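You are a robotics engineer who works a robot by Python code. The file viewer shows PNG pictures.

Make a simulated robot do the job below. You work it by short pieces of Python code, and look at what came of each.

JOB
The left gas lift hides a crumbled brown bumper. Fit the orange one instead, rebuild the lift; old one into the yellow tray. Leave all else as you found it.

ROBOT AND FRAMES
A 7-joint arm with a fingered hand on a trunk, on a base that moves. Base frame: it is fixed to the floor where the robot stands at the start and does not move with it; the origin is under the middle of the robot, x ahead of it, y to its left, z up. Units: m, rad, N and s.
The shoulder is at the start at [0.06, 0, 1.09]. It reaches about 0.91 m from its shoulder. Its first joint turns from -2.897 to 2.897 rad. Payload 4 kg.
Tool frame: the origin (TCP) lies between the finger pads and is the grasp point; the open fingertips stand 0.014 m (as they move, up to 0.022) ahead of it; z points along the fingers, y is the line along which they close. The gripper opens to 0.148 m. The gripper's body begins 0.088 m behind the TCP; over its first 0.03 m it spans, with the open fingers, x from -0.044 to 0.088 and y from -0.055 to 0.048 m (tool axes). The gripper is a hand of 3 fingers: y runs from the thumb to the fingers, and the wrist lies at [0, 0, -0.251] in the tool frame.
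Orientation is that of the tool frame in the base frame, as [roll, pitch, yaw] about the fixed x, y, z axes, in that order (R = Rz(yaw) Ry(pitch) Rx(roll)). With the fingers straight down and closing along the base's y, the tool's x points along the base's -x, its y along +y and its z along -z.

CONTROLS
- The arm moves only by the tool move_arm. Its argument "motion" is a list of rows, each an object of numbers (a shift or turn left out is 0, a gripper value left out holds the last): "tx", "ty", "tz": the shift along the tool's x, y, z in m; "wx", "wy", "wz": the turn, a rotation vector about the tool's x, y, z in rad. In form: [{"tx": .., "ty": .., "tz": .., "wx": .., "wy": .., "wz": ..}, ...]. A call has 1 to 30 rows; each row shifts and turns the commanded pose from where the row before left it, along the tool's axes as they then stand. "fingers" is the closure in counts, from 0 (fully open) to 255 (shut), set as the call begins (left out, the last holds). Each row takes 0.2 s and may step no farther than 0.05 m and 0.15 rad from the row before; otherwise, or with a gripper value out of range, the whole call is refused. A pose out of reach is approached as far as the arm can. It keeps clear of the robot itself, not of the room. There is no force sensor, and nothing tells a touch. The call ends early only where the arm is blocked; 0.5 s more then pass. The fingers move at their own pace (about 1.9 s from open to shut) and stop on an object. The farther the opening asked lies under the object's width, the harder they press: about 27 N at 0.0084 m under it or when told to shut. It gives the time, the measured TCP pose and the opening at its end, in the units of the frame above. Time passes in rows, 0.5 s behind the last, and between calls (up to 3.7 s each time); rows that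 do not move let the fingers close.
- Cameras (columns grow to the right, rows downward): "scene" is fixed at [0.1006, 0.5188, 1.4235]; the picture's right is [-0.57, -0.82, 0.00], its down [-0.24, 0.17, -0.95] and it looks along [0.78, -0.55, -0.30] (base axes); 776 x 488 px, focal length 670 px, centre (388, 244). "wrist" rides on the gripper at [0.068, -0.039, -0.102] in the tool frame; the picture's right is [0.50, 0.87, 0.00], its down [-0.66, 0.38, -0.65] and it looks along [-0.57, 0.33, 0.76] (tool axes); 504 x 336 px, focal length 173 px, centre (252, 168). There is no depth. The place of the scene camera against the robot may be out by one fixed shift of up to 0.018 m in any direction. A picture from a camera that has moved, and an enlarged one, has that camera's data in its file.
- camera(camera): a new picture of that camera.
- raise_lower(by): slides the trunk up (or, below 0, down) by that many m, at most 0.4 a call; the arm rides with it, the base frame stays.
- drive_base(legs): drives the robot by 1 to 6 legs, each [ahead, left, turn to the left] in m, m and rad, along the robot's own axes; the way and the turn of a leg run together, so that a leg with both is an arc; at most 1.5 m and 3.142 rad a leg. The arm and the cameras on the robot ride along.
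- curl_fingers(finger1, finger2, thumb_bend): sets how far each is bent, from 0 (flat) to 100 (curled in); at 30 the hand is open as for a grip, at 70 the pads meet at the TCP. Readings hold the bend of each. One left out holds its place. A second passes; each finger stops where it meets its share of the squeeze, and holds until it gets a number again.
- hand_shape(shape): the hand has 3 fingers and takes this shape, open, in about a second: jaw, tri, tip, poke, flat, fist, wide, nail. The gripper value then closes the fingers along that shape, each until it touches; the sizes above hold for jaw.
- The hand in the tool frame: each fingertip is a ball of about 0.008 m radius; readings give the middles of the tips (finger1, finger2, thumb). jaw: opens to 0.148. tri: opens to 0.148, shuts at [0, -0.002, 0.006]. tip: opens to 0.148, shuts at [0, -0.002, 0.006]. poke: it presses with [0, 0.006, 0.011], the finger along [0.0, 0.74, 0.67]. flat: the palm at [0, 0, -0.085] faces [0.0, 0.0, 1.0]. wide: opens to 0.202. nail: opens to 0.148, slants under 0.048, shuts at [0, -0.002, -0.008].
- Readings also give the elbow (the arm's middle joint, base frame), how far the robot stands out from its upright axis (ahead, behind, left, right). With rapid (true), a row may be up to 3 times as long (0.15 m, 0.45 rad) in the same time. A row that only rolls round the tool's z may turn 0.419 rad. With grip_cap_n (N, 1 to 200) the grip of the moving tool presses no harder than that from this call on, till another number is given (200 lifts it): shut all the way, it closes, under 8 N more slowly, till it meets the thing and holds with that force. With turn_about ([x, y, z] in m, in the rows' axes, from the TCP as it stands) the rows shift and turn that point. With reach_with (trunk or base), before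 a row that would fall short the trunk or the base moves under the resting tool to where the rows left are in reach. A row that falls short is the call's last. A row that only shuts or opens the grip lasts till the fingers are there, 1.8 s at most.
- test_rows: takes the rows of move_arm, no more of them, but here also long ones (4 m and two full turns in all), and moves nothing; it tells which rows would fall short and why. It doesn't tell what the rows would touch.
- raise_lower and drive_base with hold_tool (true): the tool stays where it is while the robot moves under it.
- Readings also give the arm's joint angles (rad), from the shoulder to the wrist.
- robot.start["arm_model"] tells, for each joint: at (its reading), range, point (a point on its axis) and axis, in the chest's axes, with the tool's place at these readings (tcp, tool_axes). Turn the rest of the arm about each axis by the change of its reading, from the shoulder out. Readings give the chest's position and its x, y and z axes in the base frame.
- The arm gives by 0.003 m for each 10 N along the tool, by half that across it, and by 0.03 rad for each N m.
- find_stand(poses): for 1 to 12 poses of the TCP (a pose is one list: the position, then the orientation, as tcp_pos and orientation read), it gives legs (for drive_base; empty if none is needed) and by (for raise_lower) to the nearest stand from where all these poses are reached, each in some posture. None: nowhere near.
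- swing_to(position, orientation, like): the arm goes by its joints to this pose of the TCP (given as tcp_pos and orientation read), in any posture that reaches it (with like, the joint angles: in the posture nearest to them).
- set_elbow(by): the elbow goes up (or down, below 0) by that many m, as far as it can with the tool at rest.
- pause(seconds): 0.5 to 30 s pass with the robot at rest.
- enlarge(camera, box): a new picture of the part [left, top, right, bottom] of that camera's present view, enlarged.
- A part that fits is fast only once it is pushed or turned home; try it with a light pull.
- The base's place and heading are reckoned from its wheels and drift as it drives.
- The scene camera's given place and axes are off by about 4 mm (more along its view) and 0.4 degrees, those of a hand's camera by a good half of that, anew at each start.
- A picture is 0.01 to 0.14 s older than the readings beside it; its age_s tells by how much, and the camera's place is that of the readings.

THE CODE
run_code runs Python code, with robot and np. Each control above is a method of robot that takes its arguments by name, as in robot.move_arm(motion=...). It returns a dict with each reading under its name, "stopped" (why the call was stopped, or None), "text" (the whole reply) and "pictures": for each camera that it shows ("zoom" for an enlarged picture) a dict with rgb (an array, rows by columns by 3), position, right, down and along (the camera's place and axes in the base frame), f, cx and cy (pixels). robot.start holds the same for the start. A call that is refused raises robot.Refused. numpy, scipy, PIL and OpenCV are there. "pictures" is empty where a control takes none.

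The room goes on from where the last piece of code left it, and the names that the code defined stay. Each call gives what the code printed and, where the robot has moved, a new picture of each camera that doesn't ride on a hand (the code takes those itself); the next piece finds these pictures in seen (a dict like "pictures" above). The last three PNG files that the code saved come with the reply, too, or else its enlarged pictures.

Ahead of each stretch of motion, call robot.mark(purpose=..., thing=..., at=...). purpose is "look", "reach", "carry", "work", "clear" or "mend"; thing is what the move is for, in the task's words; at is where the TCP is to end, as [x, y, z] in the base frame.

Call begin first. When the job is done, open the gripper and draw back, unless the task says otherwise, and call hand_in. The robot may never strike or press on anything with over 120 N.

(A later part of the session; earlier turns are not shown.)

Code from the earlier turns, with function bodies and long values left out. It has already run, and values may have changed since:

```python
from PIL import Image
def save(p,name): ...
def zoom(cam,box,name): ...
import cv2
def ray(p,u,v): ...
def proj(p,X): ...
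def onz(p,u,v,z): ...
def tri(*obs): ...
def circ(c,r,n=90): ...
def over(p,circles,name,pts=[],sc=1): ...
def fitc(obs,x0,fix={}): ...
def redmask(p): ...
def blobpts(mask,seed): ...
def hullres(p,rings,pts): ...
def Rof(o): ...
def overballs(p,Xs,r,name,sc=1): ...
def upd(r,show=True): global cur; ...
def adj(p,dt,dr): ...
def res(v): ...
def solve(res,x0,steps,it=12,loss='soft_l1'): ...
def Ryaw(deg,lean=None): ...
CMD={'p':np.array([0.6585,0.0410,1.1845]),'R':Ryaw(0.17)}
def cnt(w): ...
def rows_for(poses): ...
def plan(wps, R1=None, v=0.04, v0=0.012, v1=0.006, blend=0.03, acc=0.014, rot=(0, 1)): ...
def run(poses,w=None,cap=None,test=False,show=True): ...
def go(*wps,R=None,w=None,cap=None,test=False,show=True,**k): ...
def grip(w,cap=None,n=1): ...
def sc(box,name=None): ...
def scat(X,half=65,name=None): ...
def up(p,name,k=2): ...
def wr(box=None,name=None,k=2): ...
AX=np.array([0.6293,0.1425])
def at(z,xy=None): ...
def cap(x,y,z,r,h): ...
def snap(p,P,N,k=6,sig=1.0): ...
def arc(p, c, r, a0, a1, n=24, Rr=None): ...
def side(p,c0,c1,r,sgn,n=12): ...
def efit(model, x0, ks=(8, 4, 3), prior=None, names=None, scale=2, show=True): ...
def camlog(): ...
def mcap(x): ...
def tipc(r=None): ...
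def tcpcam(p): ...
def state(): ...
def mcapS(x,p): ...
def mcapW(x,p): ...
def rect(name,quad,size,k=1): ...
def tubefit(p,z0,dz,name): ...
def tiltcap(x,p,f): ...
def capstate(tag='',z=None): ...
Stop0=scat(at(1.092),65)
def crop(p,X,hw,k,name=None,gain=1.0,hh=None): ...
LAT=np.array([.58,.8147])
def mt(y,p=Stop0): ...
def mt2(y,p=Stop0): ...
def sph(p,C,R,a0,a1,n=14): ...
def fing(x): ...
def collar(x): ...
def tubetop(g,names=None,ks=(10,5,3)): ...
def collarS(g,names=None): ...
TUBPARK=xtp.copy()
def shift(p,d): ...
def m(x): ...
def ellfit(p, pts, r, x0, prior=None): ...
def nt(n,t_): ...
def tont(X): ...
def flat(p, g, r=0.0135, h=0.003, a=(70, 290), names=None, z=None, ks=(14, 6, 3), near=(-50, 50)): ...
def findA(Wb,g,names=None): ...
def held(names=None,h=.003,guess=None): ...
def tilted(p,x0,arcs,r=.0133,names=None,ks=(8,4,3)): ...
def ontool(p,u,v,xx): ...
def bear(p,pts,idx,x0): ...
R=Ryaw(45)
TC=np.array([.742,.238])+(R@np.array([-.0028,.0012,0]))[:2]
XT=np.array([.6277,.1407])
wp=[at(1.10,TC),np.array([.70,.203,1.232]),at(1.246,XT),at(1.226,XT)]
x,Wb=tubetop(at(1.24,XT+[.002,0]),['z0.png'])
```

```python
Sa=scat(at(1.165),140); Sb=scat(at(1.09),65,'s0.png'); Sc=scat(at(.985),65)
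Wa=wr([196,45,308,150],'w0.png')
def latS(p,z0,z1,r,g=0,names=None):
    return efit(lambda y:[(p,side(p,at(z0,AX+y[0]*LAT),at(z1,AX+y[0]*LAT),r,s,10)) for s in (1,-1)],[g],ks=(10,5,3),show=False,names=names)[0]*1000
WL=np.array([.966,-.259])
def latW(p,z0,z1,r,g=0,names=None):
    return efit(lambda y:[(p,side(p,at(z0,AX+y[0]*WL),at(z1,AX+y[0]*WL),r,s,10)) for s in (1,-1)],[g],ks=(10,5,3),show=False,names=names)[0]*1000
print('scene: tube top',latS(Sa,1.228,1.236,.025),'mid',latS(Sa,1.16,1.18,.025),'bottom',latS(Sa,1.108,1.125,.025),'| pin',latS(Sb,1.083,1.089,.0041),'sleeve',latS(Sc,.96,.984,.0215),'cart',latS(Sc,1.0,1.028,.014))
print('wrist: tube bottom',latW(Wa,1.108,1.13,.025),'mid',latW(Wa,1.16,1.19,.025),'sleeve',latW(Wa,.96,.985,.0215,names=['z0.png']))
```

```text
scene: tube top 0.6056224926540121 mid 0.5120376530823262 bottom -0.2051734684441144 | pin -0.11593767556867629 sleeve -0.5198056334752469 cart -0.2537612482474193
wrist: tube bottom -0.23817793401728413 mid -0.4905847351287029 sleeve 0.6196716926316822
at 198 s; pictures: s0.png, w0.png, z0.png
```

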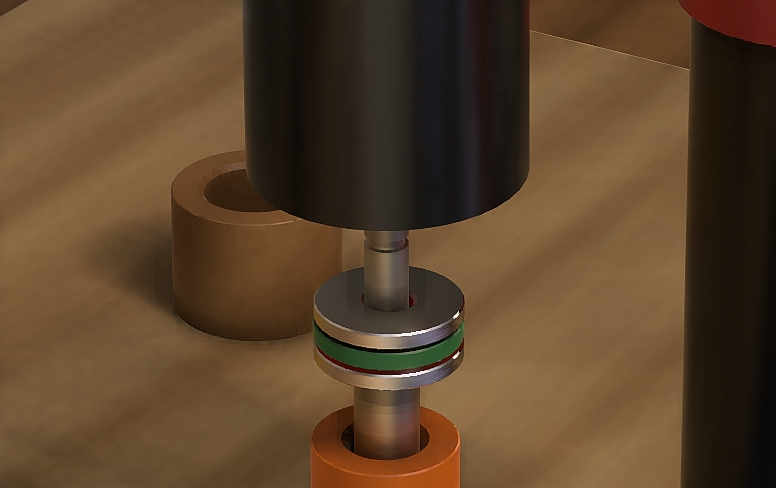

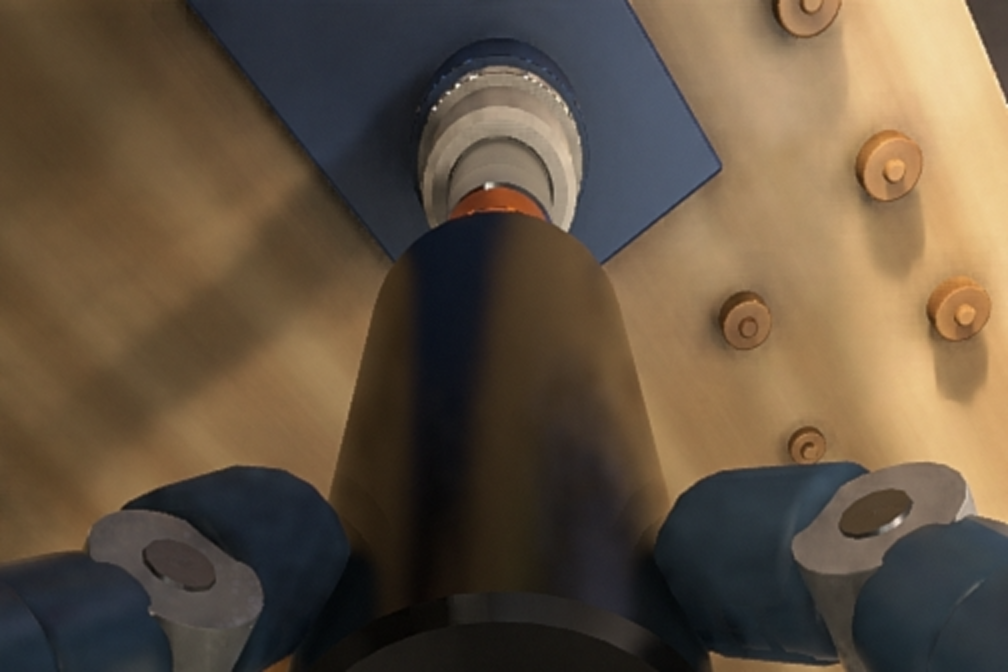

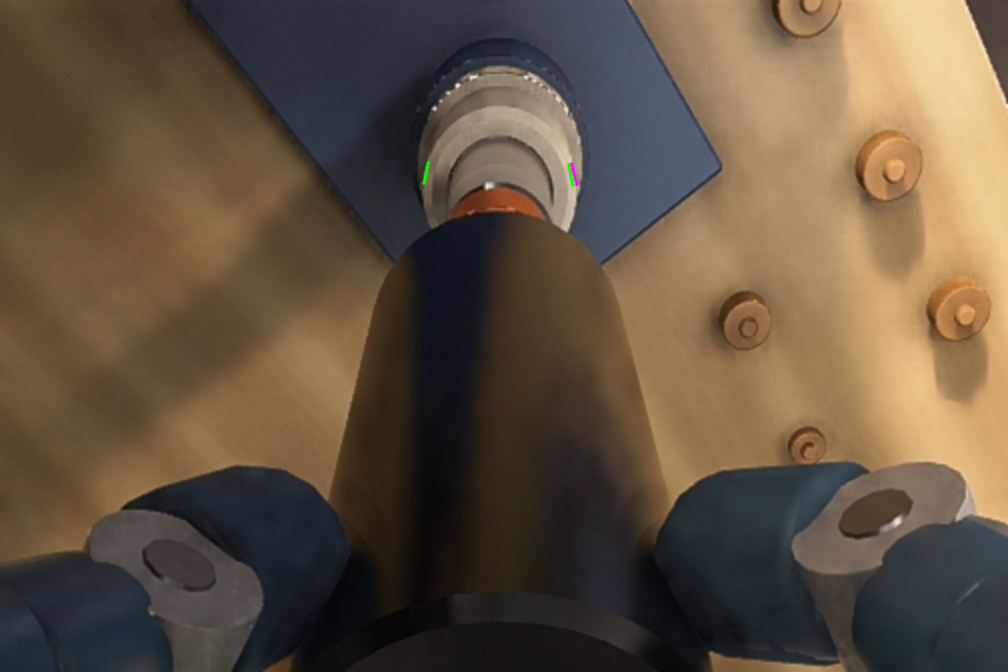

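```python
robot.mark(purpose='carry',thing='black tube',at=[*XT,1.071])
go(at(1.118,XT),v=.016,v0=.004,v1=.003,acc=.005)
def tubechk():
    global x,Wb,Sa,Sc,Wa
    zt=CMD['p'][2]+.014
    x,Wb=tubetop(at(zt,AX),['z0.png'])
    Sa=scat(at(zt-.02),65); Sc=scat(at(.985),65,'s0.png'); Wa=wr([196,45,308,150],'w0.png')
    print('scene: tube top',round(latS(Sa,zt-.011,zt-.004,.025),2),'bottom',round(latS(Sc,max(zt-.132,.97),max(zt-.12,.985),.025),2))
    print('wrist: tube bottom',round(latW(Wa,zt-.132,zt-.11,.025),2),'mid',round(latW(Wa,zt-.08,zt-.05,.025),2),'top',round((x[:2]-AX)@WL*1000,2))
tubechk()
```

```text
stop None t 200.5 tcp [0.6297 0.1408 1.1156] ori [ 3.138e+00 -1.000e-03 -2.357e+00] w 0.0432 
 tips [[0.0243, 0.0151, 0.0063], [-0.0267, 0.0162, 0.0061], [-0.0001, -0.0282, 0.0047]] bend [59.0, 57.0, 58.0] q [0.597, 0.175, 1.08, 1.758, -0.157, 1.304, -1.833] base [0.2071, 0.0008, 0.004] chest z 1.0908
 meas-cmd mm [ 2.   0.1 -2.4] rot mrad [ 1.8  3.2 -0.8]
 fit [0.62906 0.14142 1.13131] med res px 0.29 p80 0.54
  tube top in tool [ -0.5   0.6 -14.8]
scene: tube top 0.8 bottom -0.69
wrist: tube bottom 0.23 mid -0.03 top 0.05
at 201 s; pictures: scene, z0.png, s0.png, w0.png
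```

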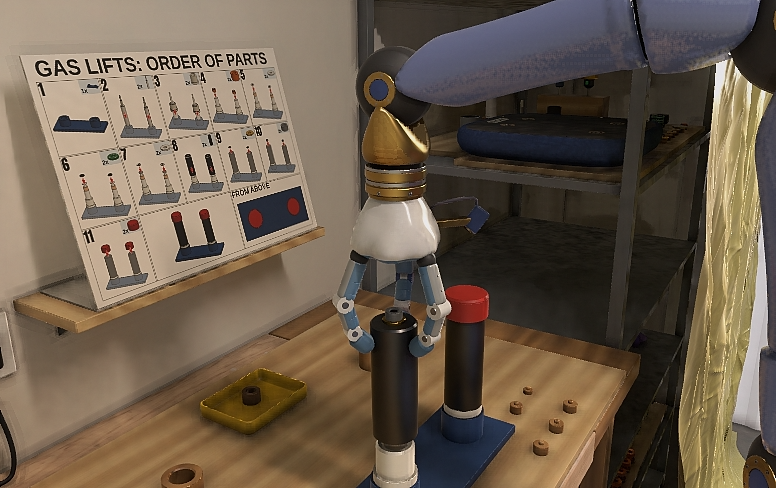

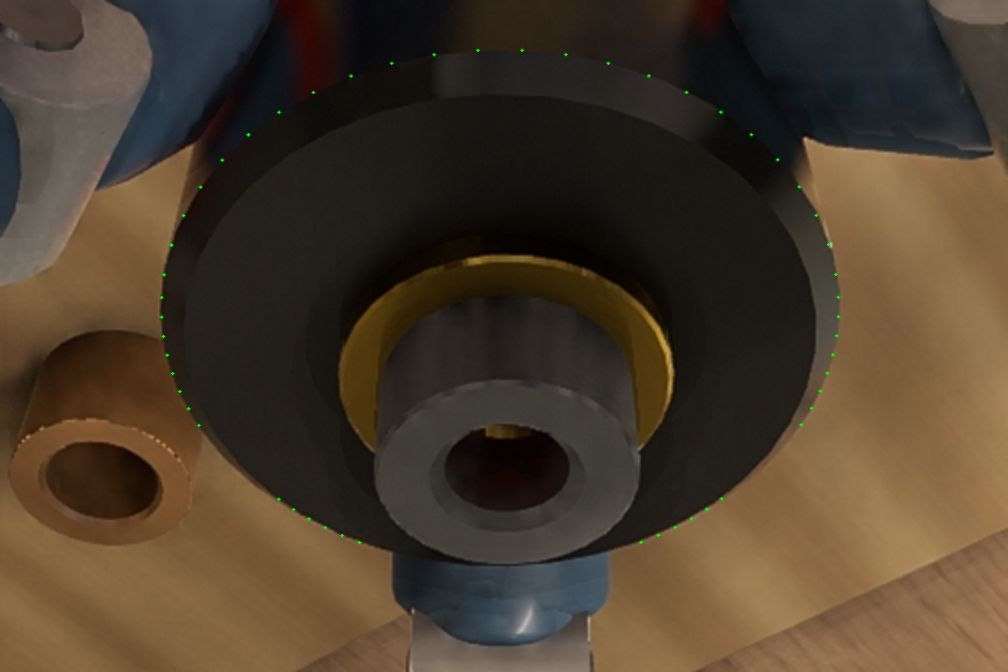

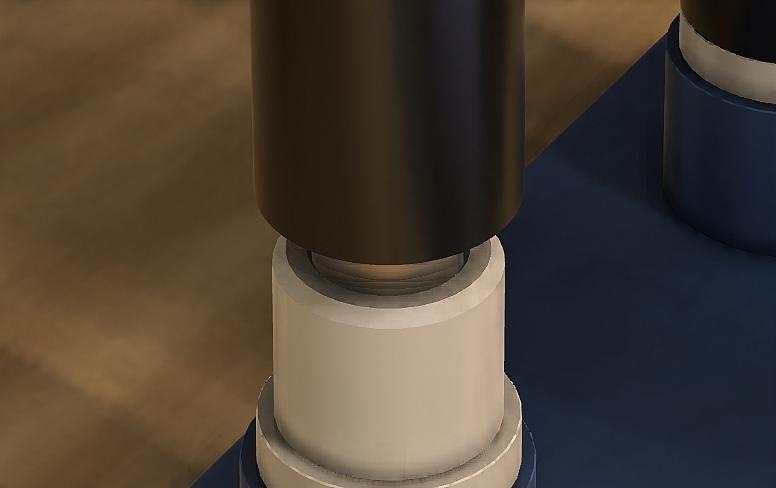

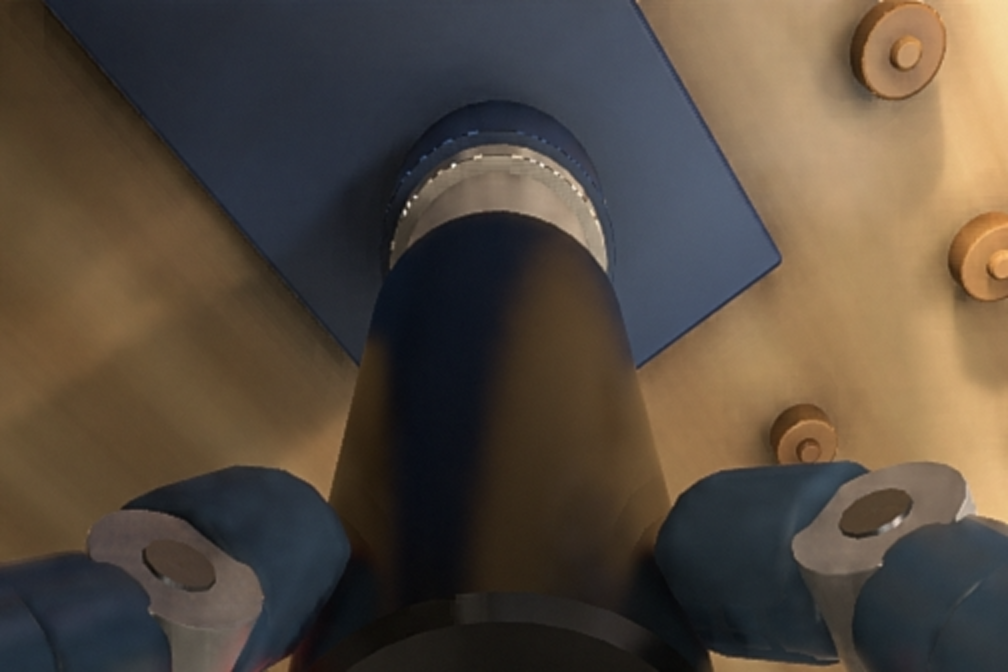

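```python
XT2=XT+np.array([.0002,-.0009])
go(at(1.105,XT),at(1.0895,XT2),v=.005,v0=.003,v1=.002,blend=.005)
tubechk()
S=scat(at(1.105),50,'s1.png')
```

```text
stop None t 202.2 tcp [0.6291 0.139  1.0881] ori [ 3.139e+00 -1.000e-03 -2.357e+00] w 0.0434 
 tips [[0.0243, 0.0151, 0.0063], [-0.0267, 0.0162, 0.0061], [-0.0001, -0.0282, 0.0047]] bend [59.0, 57.0, 58.0] q [0.581, 0.199, 1.066, 1.829, -0.183, 1.22, -1.81] base [0.2071, 0.0008, 0.004] chest z 1.0908
 meas-cmd mm [ 1.2 -0.8 -1.4] rot mrad [ 1.1  2.5 -0.8]
 fit [0.62919 0.14022 1.10352] med res px 0.48 p80 0.73
  tube top in tool [ -0.5   0.7 -14.9]
scene: tube top -0.11 bottom -1.32
wrist: tube bottom 0.57 mid 0.28 top 0.49
at 202 s; pictures: scene, s0.png, w0.png, s1.png
```

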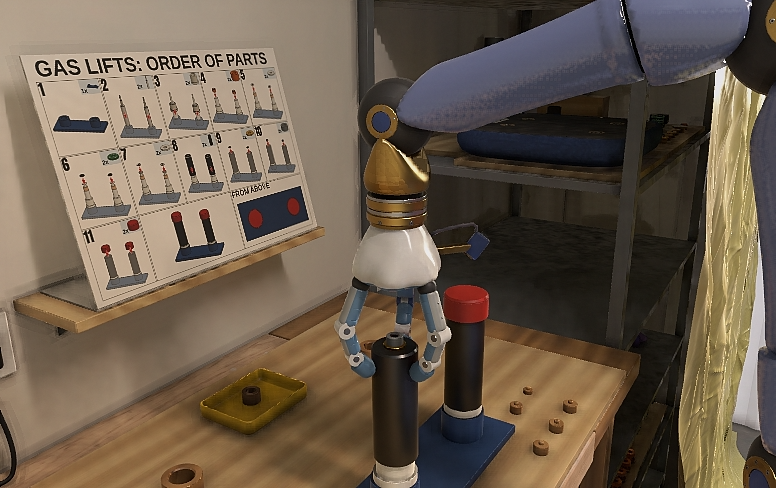

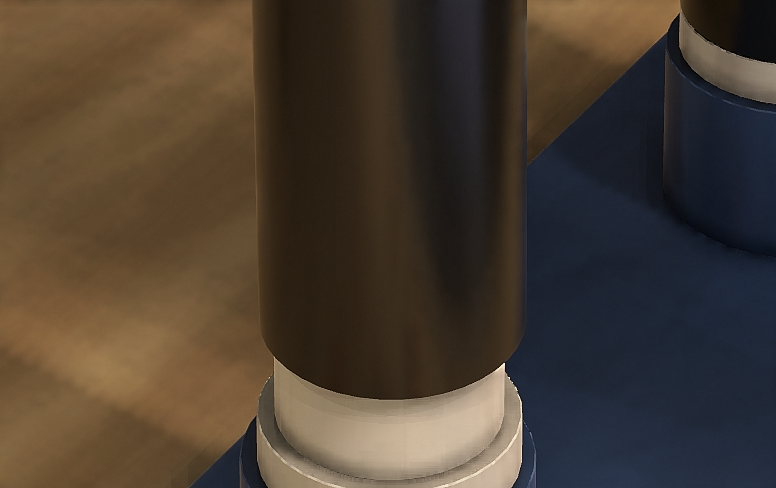

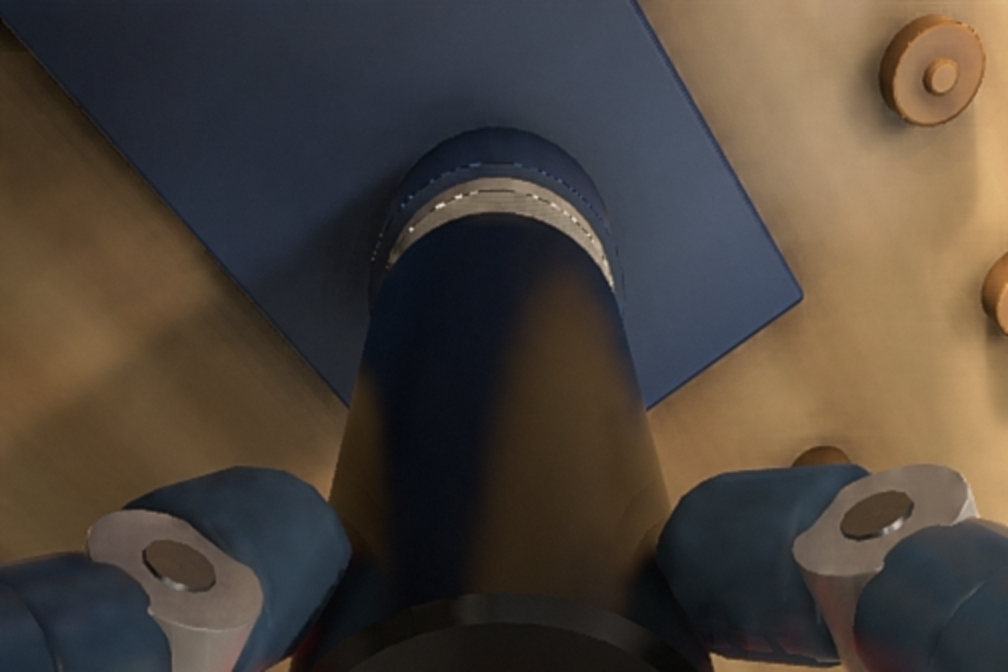

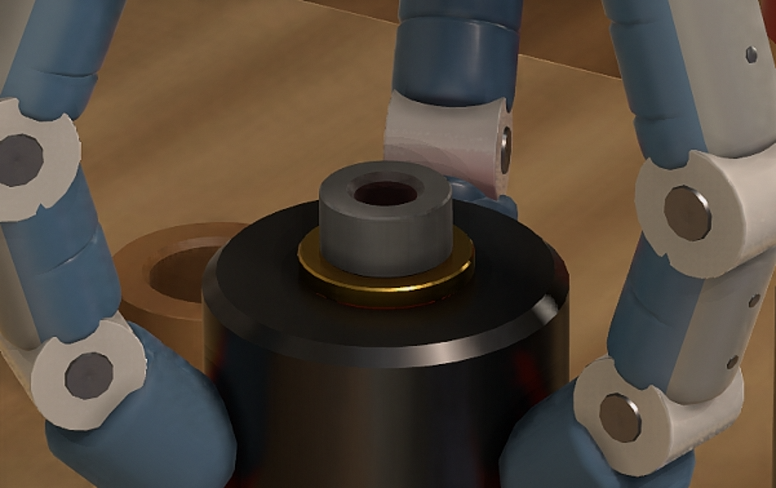

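```python
go(at(1.0795,XT2),v=.002,v0=.0015,v1=.0015)
x,Wb=tubetop(at(CMD['p'][2]+.014,AX),['z0.png'])
S=scat(at(1.098),50,'s1.png')
```

```text
stop None t 203.9 tcp [0.6292 0.1405 1.0778] ori [ 3.138e+00  1.000e-03 -2.361e+00] w 0.0434 
 tips [[0.0243, 0.0151, 0.0063], [-0.0267, 0.0162, 0.0061], [-0.0001, -0.0282, 0.0047]] bend [59.0, 57.0, 58.0] q [0.569, 0.215, 1.061, 1.85, -0.197, 1.192, -1.794] base [0.2071, 0.0008, 0.004] chest z 1.0908
 meas-cmd mm [ 1.3  0.7 -1.7] rot mrad [ 3.3  1.8 -4.8]
 fit [0.62928 0.14098 1.09367] med res px 0.26 p80 0.47
  tube top in tool [ -0.5   0.6 -14.8]
at 204 s; pictures: scene, z0.png, s1.png
```

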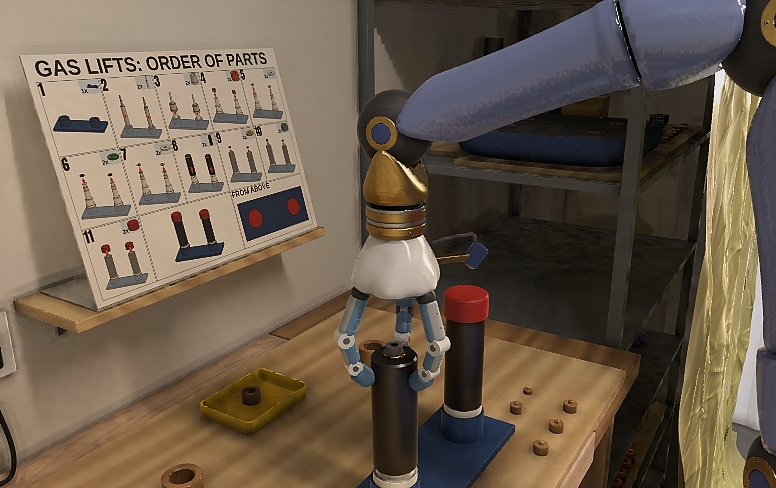

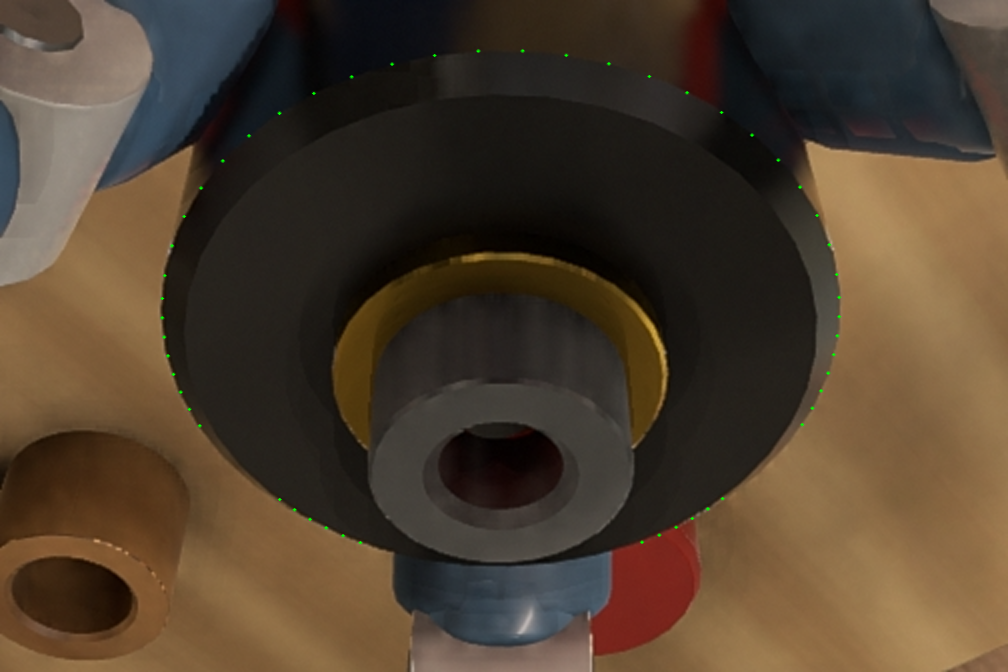

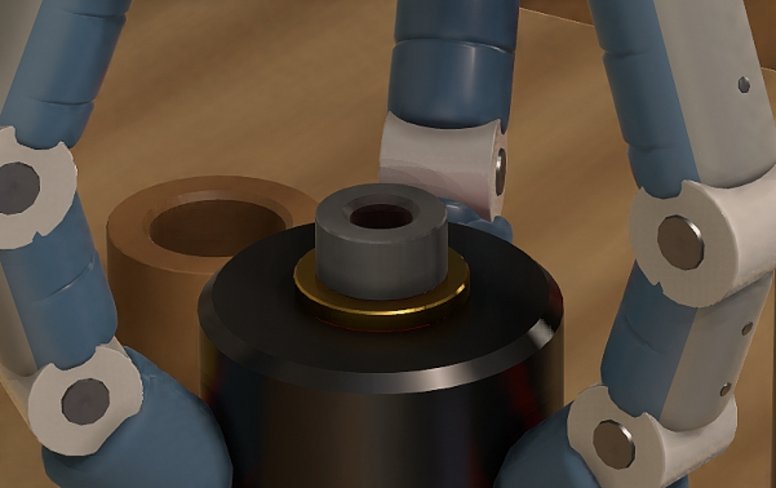

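```python
go(at(1.0742,XT2),v=.0015,v0=.0015,v1=.0015)
x,Wb=tubetop(at(CMD['p'][2]+.014,AX),['z0.png'])
S=scat(at(1.093),50,'s1.png')
```

```text
stop None t 204.9 tcp [0.6289 0.1401 1.0737] ori [ 3.138e+00  1.000e-03 -2.361e+00] w 0.0434 
 tips [[0.0243, 0.0151, 0.0063], [-0.0267, 0.0162, 0.0061], [-0.0001, -0.0282, 0.0047]] bend [59.0, 58.0, 58.0] q [0.565, 0.218, 1.058, 1.861, -0.202, 1.182, -1.791] base [0.2071, 0.0008, 0.004] chest z 1.0908
 meas-cmd mm [ 1.   0.3 -0.5] rot mrad [ 3.3  1.8 -4.8]
 fit [0.63007 0.14667 1.08286] med res px 0.25 p80 0.49
  tube top in tool [-6.2  3.9 -9.2]
at 205 s; pictures: scene, z0.png, s1.png
```

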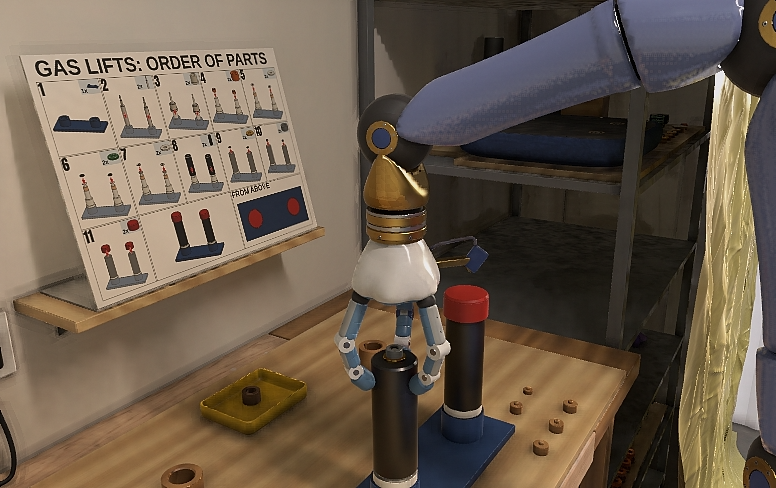

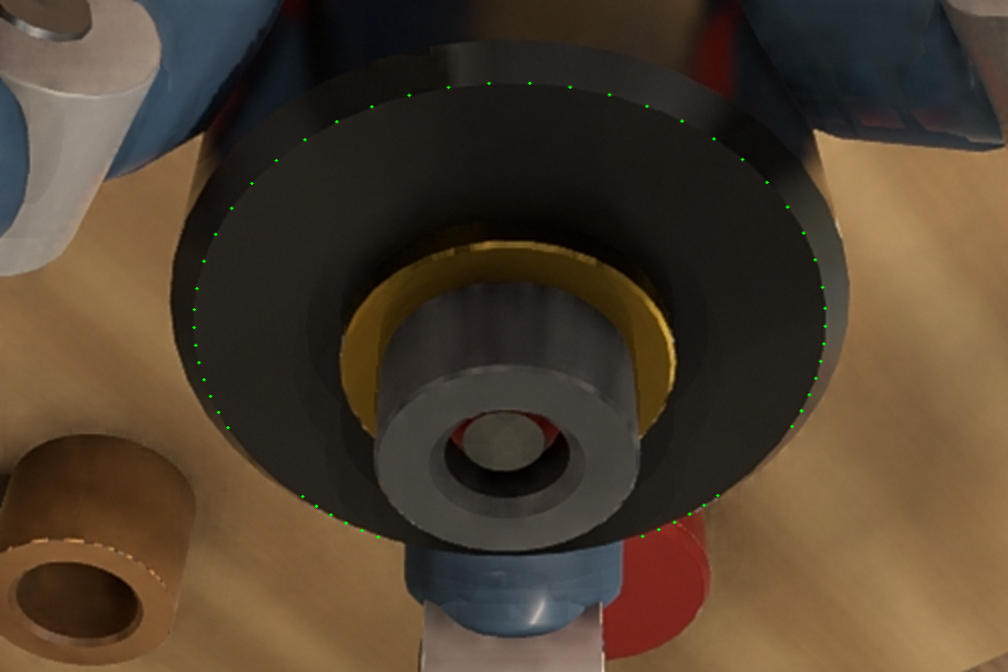

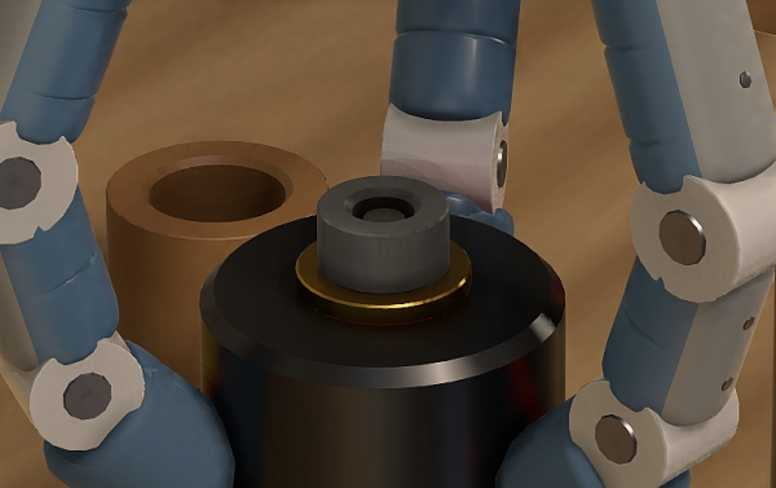

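```python
go(at(1.0682,XT2),v=.0015,v0=.0015,v1=.001)
x,Wb=tubetop(np.array([.6293,.141,1.0835]),['z0.png'],ks=(8,5,3))
S=scat(at(1.085),65,'s1.png'); Sc=scat(at(.985),65,'s0.png')
save(Stop0,'s2.png')
```

```text
stop None t 206.2 tcp [0.6288 0.1398 1.0699] ori [ 3.140e+00  3.000e-03 -2.361e+00] w 0.0435 
 tips [[0.0243, 0.0151, 0.0063], [-0.0274, 0.0164, 0.0046], [-0.0001, -0.0282, 0.0047]] bend [59.0, 58.0, 58.0] q [0.56, 0.225, 1.054, 1.871, -0.209, 1.166, -1.784] base [0.2071, 0.0008, 0.004] chest z 1.0909
 meas-cmd mm [0.9 0.  1.7] rot mrad [ 3.2 -1.  -4.8]
 fit [0.63045 0.14005 1.08493] med res px 0.18 p80 0.24
  tube top in tool [  0.    0.2 -15.5]
at 206 s; pictures: scene, s1.png, s0.png, s2.png
```

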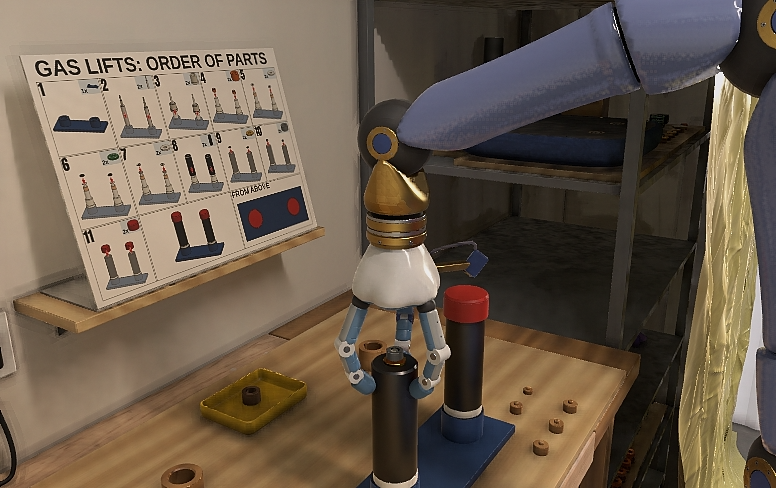

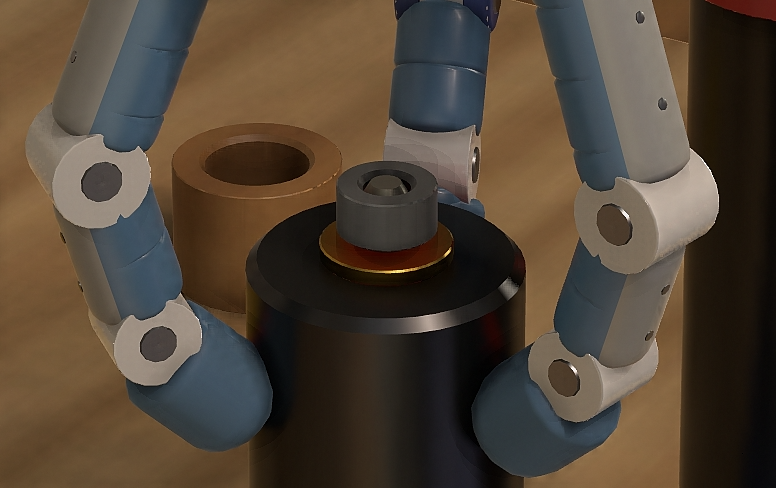

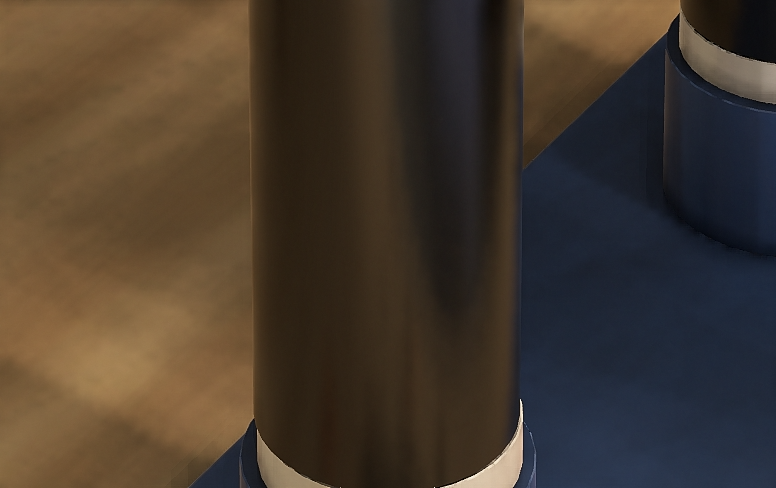

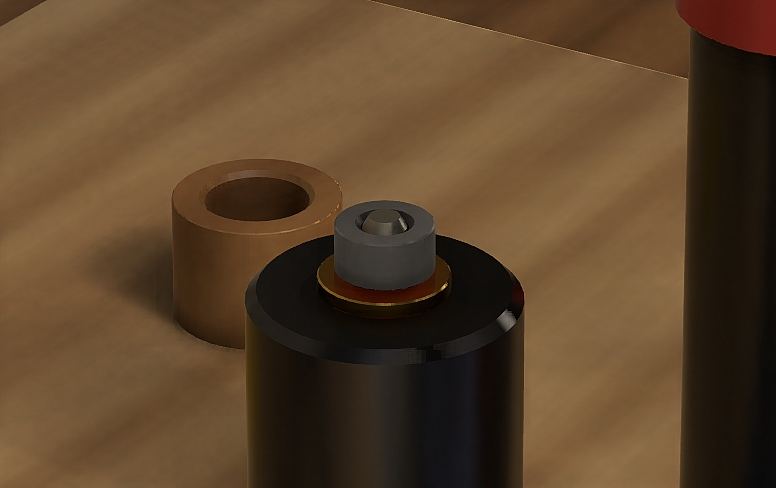

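```python
def samebox(P):
    k=P['f']/670.; u0=388-P['cx']/k; v0=244-P['cy']/k
    return [u0,v0,u0+776/k,v0+488/k]
print(samebox(Stop0),Stop0['f'],Stop0['cx'],Stop0['cy'])
def cmp(P,Q,box,k,name):
    a=[cv2.resize(X['rgb'][box[1]:box[3],box[0]:box[2]],None,fx=k,fy=k,interpolation=cv2.INTER_CUBIC) for X in (P,Q)]
    im=np.hstack(a); im=(255*(im/255.)**(1/1.4)).astype(np.uint8); Image.fromarray(im).save(name)
Sn=sc(samebox(Stop0)); print(Sn['f'],Sn['cx'],Sn['cy'])
cmp(Stop0,Sn,[305,180,465,380],3.2,'s0.png')
Z=wr([222,150,282,215],'z0.png')
```

```text
[329.84354321235213, 312.9547824343293, 460.1623721676359, 394.9078604371366] 3989.6 346.3 -410.6
3989.6 346.3 -410.6
at 206 s; pictures: s0.png, z0.png
```

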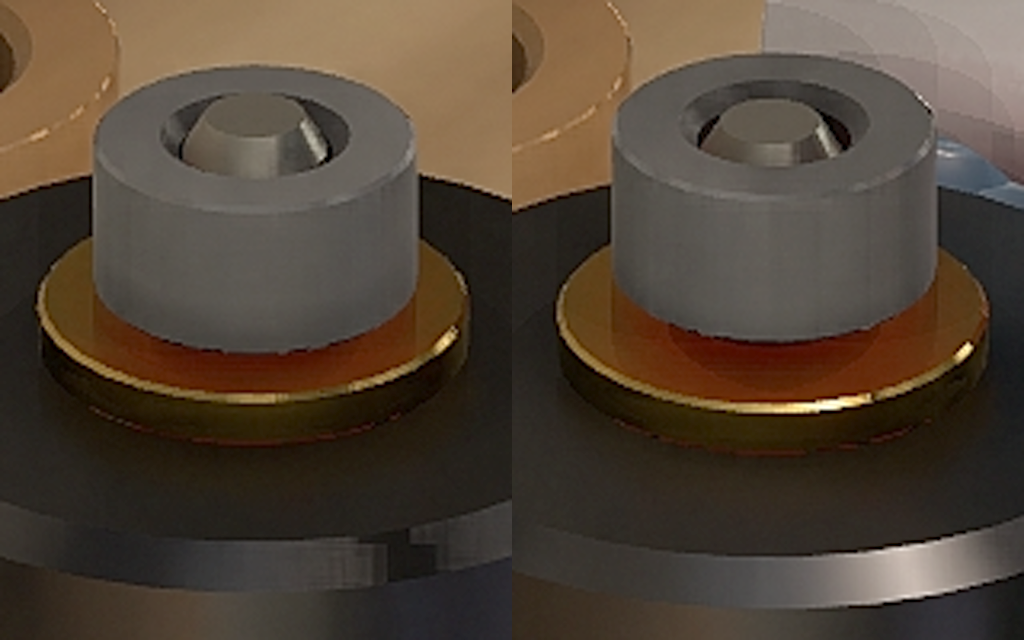

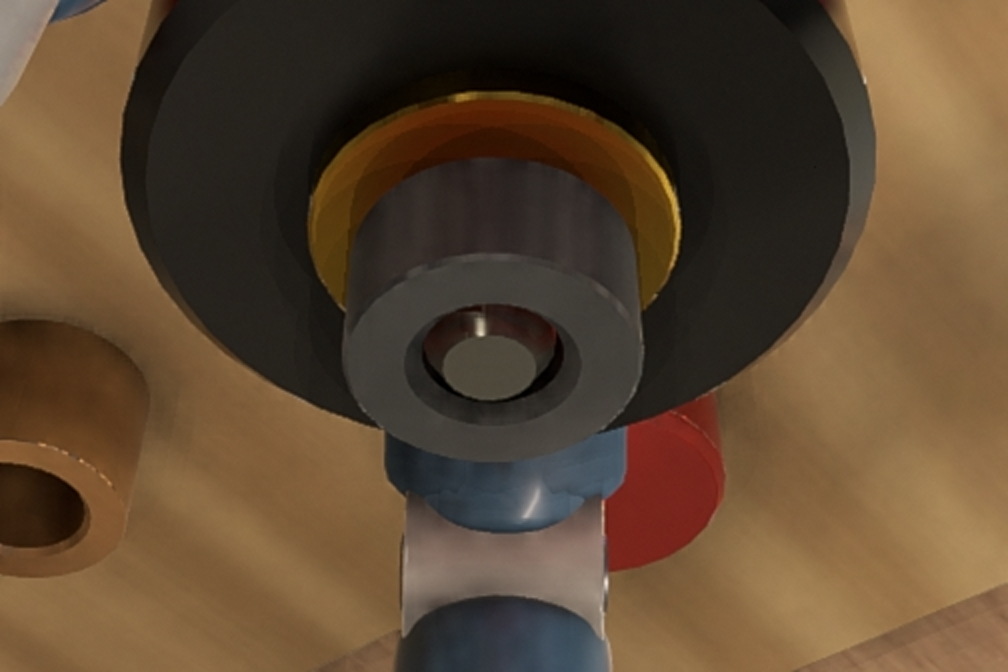

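```python
robot.mark(purpose='clear',thing='black tube',at=[*XT2,1.118])
XC=np.array([.6276,.1416])
run([(CMD['p']+[0,0,.001],CMD['R'])]*2+plan([at(1.095,XT2),at(1.118,XC)],v=.014,v0=.004,v1=.005,blend=.01),w=.058,cap=25)
robot.mark(purpose='reach',thing='grey collar',at=[*XC,1.115])
grip(0,30)
S=scat(at(1.098),65,'s0.png'); Z=wr([200,85,304,180],'z0.png')
Sn=sc(samebox(Stop0)); cmp(Stop0,Sn,[305,180,465,380],3.2,'s1.png')
```

```text
stop None t 208.2 tcp [0.6289 0.1409 1.1166] ori [ 3.140e+00  3.000e-03 -2.361e+00] w 0.0575 
 tips [[0.0323, 0.0192, 0.0059], [-0.0322, 0.0185, 0.0057], [0.0009, -0.0372, 0.0059]] bend [54.0, 54.0, 54.0] q [0.614, 0.183, 1.11, 1.756, -0.168, 1.307, -1.819] base [0.2071, 0.0008, 0.004] chest z 1.0892
 meas-cmd mm [ 1.3 -0.7 -1.4] rot mrad [ 3.2 -1.  -4.8]
stop None t 210.7 tcp [0.6291 0.1408 1.1164] ori [ 3.140e+00  1.000e-03 -2.361e+00] w 0.0 
 tips [[0.0056, 0.0032, 0.006], [-0.0063, 0.0025, 0.0059], [0.0003, -0.0055, 0.006]] bend [70.0, 70.0, 70.0] q [0.614, 0.185, 1.108, 1.756, -0.168, 1.307, -1.819] base [0.2071, 0.0008, 0.004] chest z 1.0893
 meas-cmd mm [ 1.5 -0.8 -1.6] rot mrad [ 1.8  0.4 -4.8]
at 211 s; pictures: scene, s0.png, z0.png, s1.png
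```

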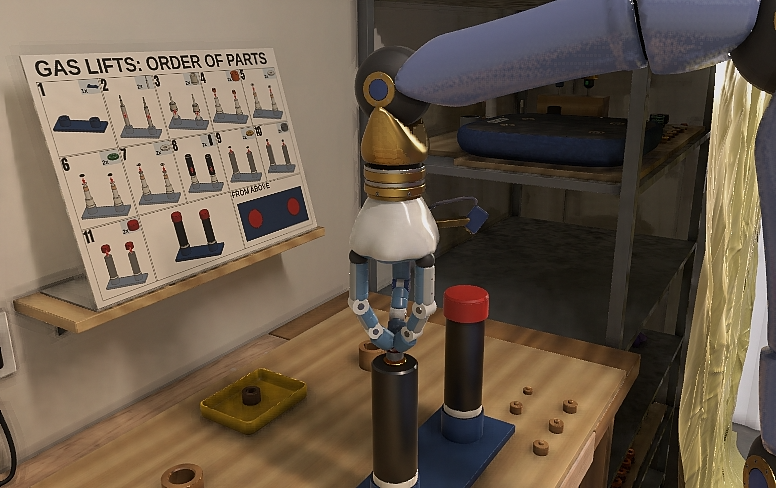

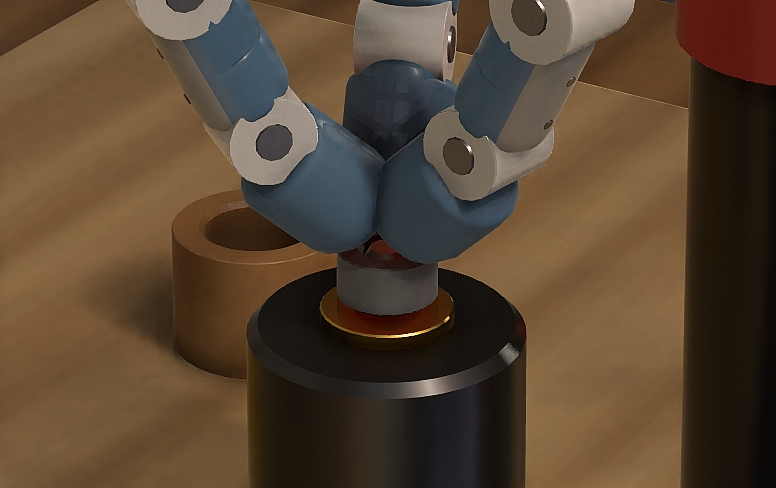

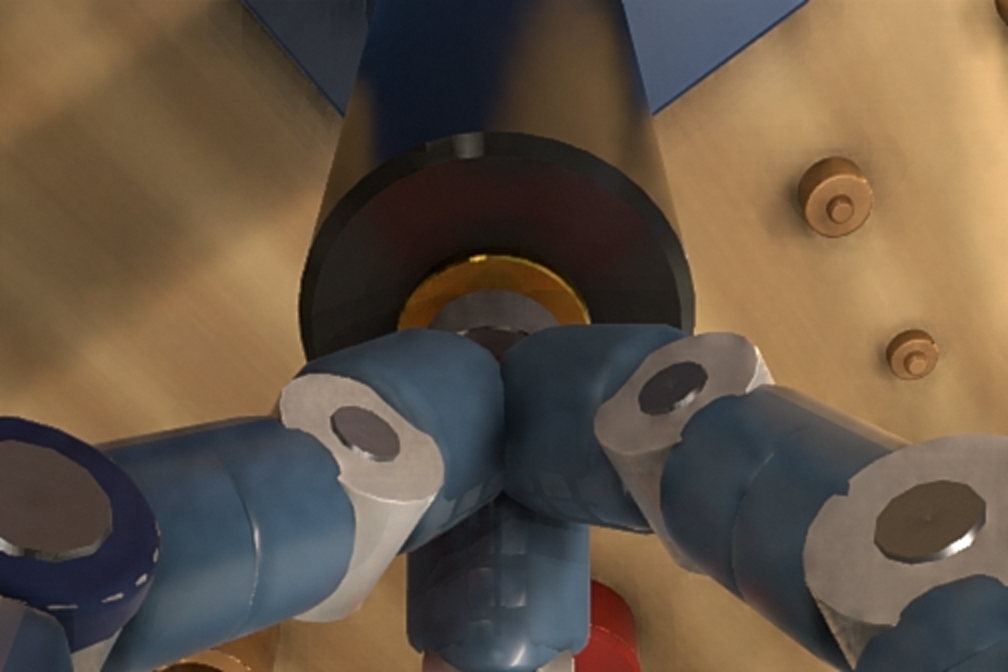

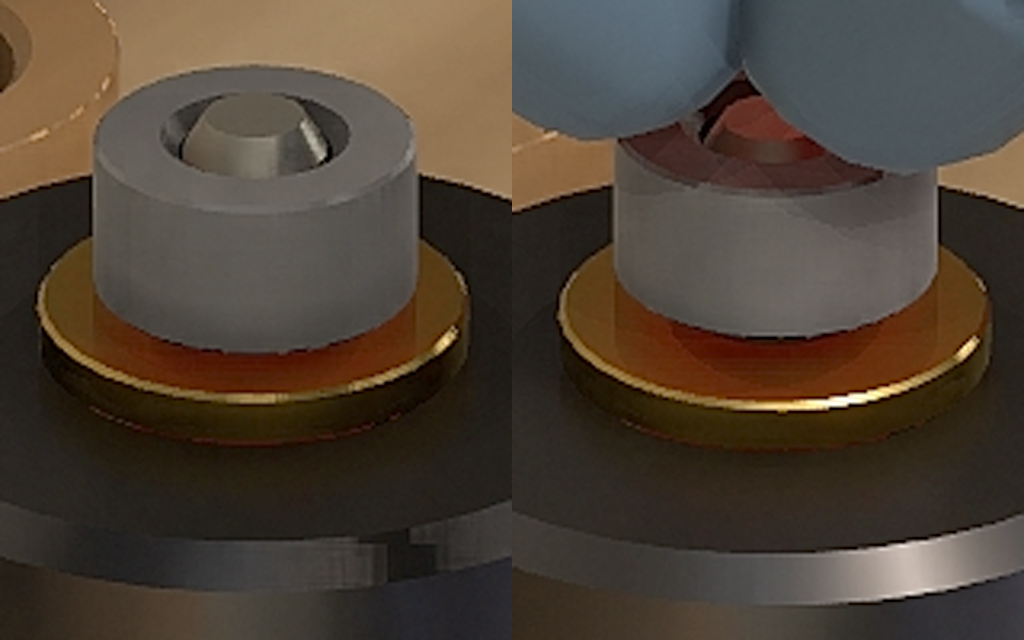

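```python
XC=np.array([.6278,.1403])
robot.mark(purpose='work',thing='grey collar (press home)',at=[*XC,1.108])
run([(at(1.117,XC),CMD['R']),(at(1.116,XC),CMD['R']),(at(1.115,XC),CMD['R'])]+[(at(z,XC),CMD['R']) for z in (1.1135,1.112,1.110,1.108,1.106)],w=.0032,cap=60)
S=scat(at(1.098),65,'s0.png'); Z=wr([200,85,304,180],'z0.png')
Sn=sc(samebox(Stop0)); cmp(Stop0,Sn,[305,180,465,380],3.2,'s1.png')
```

```text
stop None t 212.8 tcp [0.6292 0.1408 1.1088] ori [ 3.139  0.005 -2.358] w 0.0044 
 tips [[0.0093, 0.0039, 0.0056], [-0.0067, 0.0041, 0.005], [-0.0001, -0.011, 0.006]] bend [69.0, 70.0, 69.0] q [0.614, 0.188, 1.105, 1.775, -0.169, 1.281, -1.82] base [0.2071, 0.0009, 0.004] chest z 1.0894
 meas-cmd mm [1.4 0.5 2.8] rot mrad [ 5.4 -1.7 -1.8]
at 213 s; pictures: scene, s0.png, z0.png, s1.png
```

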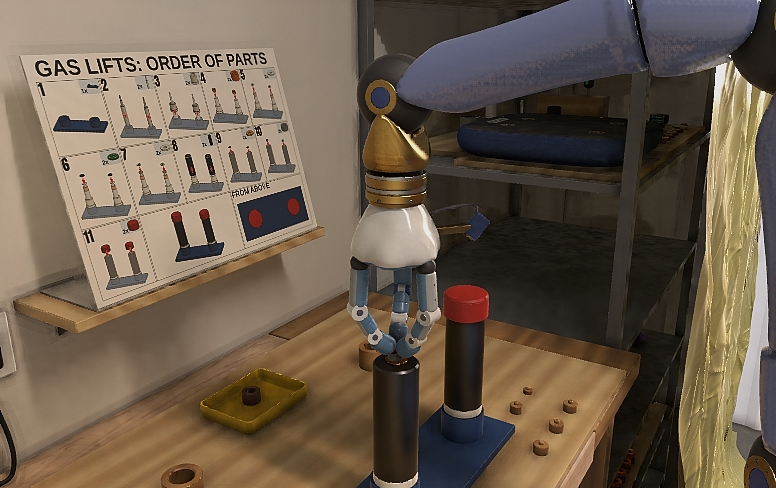

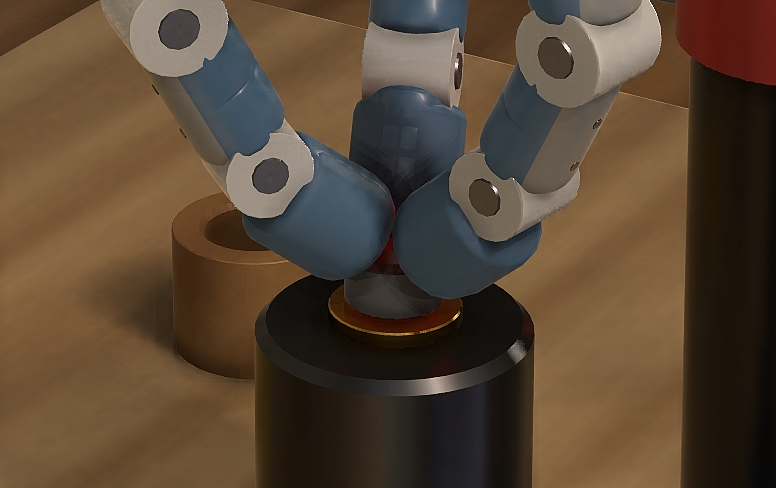

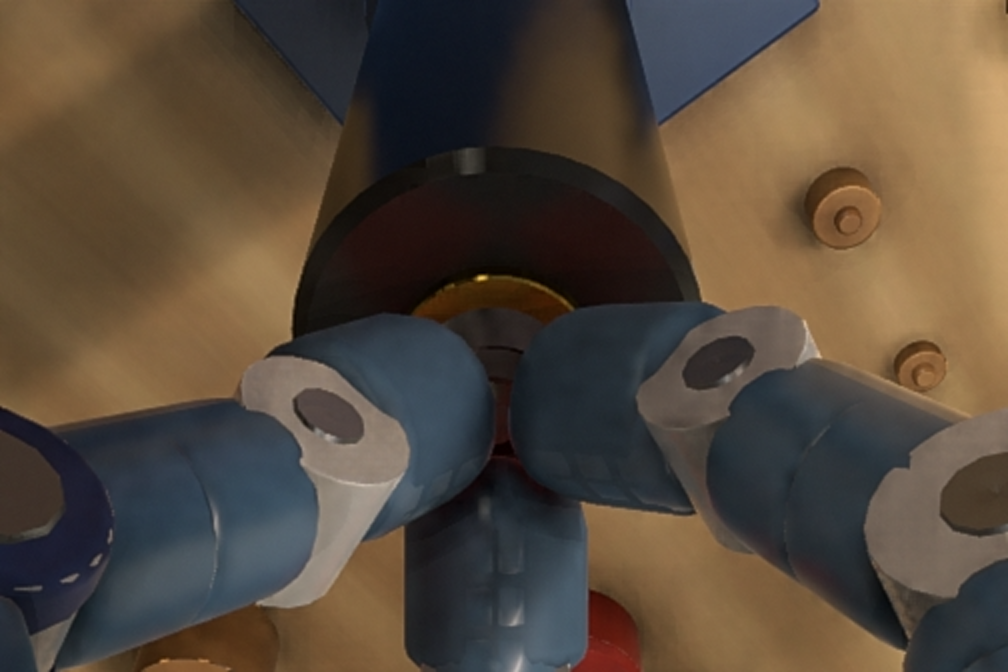

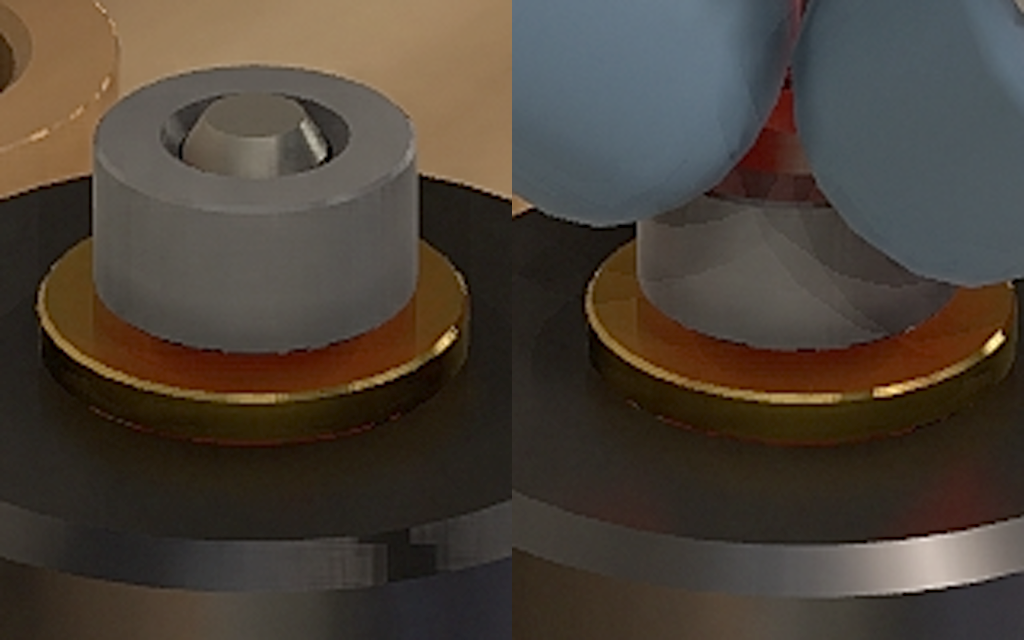

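```python
run([(at(z,XC),CMD['R']) for z in (1.1045,1.1035)],show=True)
Sn=sc(samebox(Stop0)); cmp(Stop0,Sn,[305,180,465,380],3.2,'s0.png')
run([(at(z,XC),CMD['R']) for z in (1.108,1.112,1.114)],show=False)
robot.mark(purpose='work',thing='grey collar (light pull check)',at=[*XC,1.1005])
run([(at(z,XC),CMD['R']) for z in (1.114,1.113,1.109,1.104,1.1010)],w=.026,cap=12)
Sn=sc(samebox(Stop0)); cmp(Stop0,Sn,[305,180,465,380],3.2,'s1.png')
Z=wr([200,85,304,180],'z0.png')
```

```text
stop None t 213.8 tcp [0.6295 0.1409 1.109 ] ori [ 3.138  0.008 -2.358] w 0.0021 
 tips [[0.0094, 0.0058, 0.0059], [-0.0067, 0.0029, 0.0055], [0.0002, -0.009, 0.0056]] bend [68.0, 71.0, 70.0] q [0.614, 0.187, 1.105, 1.775, -0.171, 1.278, -1.819] base [0.2071, 0.0008, 0.004] chest z 1.0892
 meas-cmd mm [1.7 0.6 5.5] rot mrad [ 8.2 -3.1 -1.8]
stop None t 216.6 tcp [0.6287 0.1389 1.1002] ori [ 3.138e+00  1.000e-03 -2.359e+00] w 0.0264 
 tips [[0.018, 0.011, 0.0063], [-0.019, 0.0107, 0.0054], [0.0003, -0.0212, 0.0056]] bend [63.0, 63.0, 63.0] q [0.609, 0.194, 1.098, 1.803, -0.178, 1.253, -1.815] base [0.2071, 0.0008, 0.004] chest z 1.0883
 meas-cmd mm [ 0.9 -1.4 -0.8] rot mrad [ 3.3  1.8 -2.8]
at 217 s; pictures: scene, s0.png, s1.png, z0.png
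```

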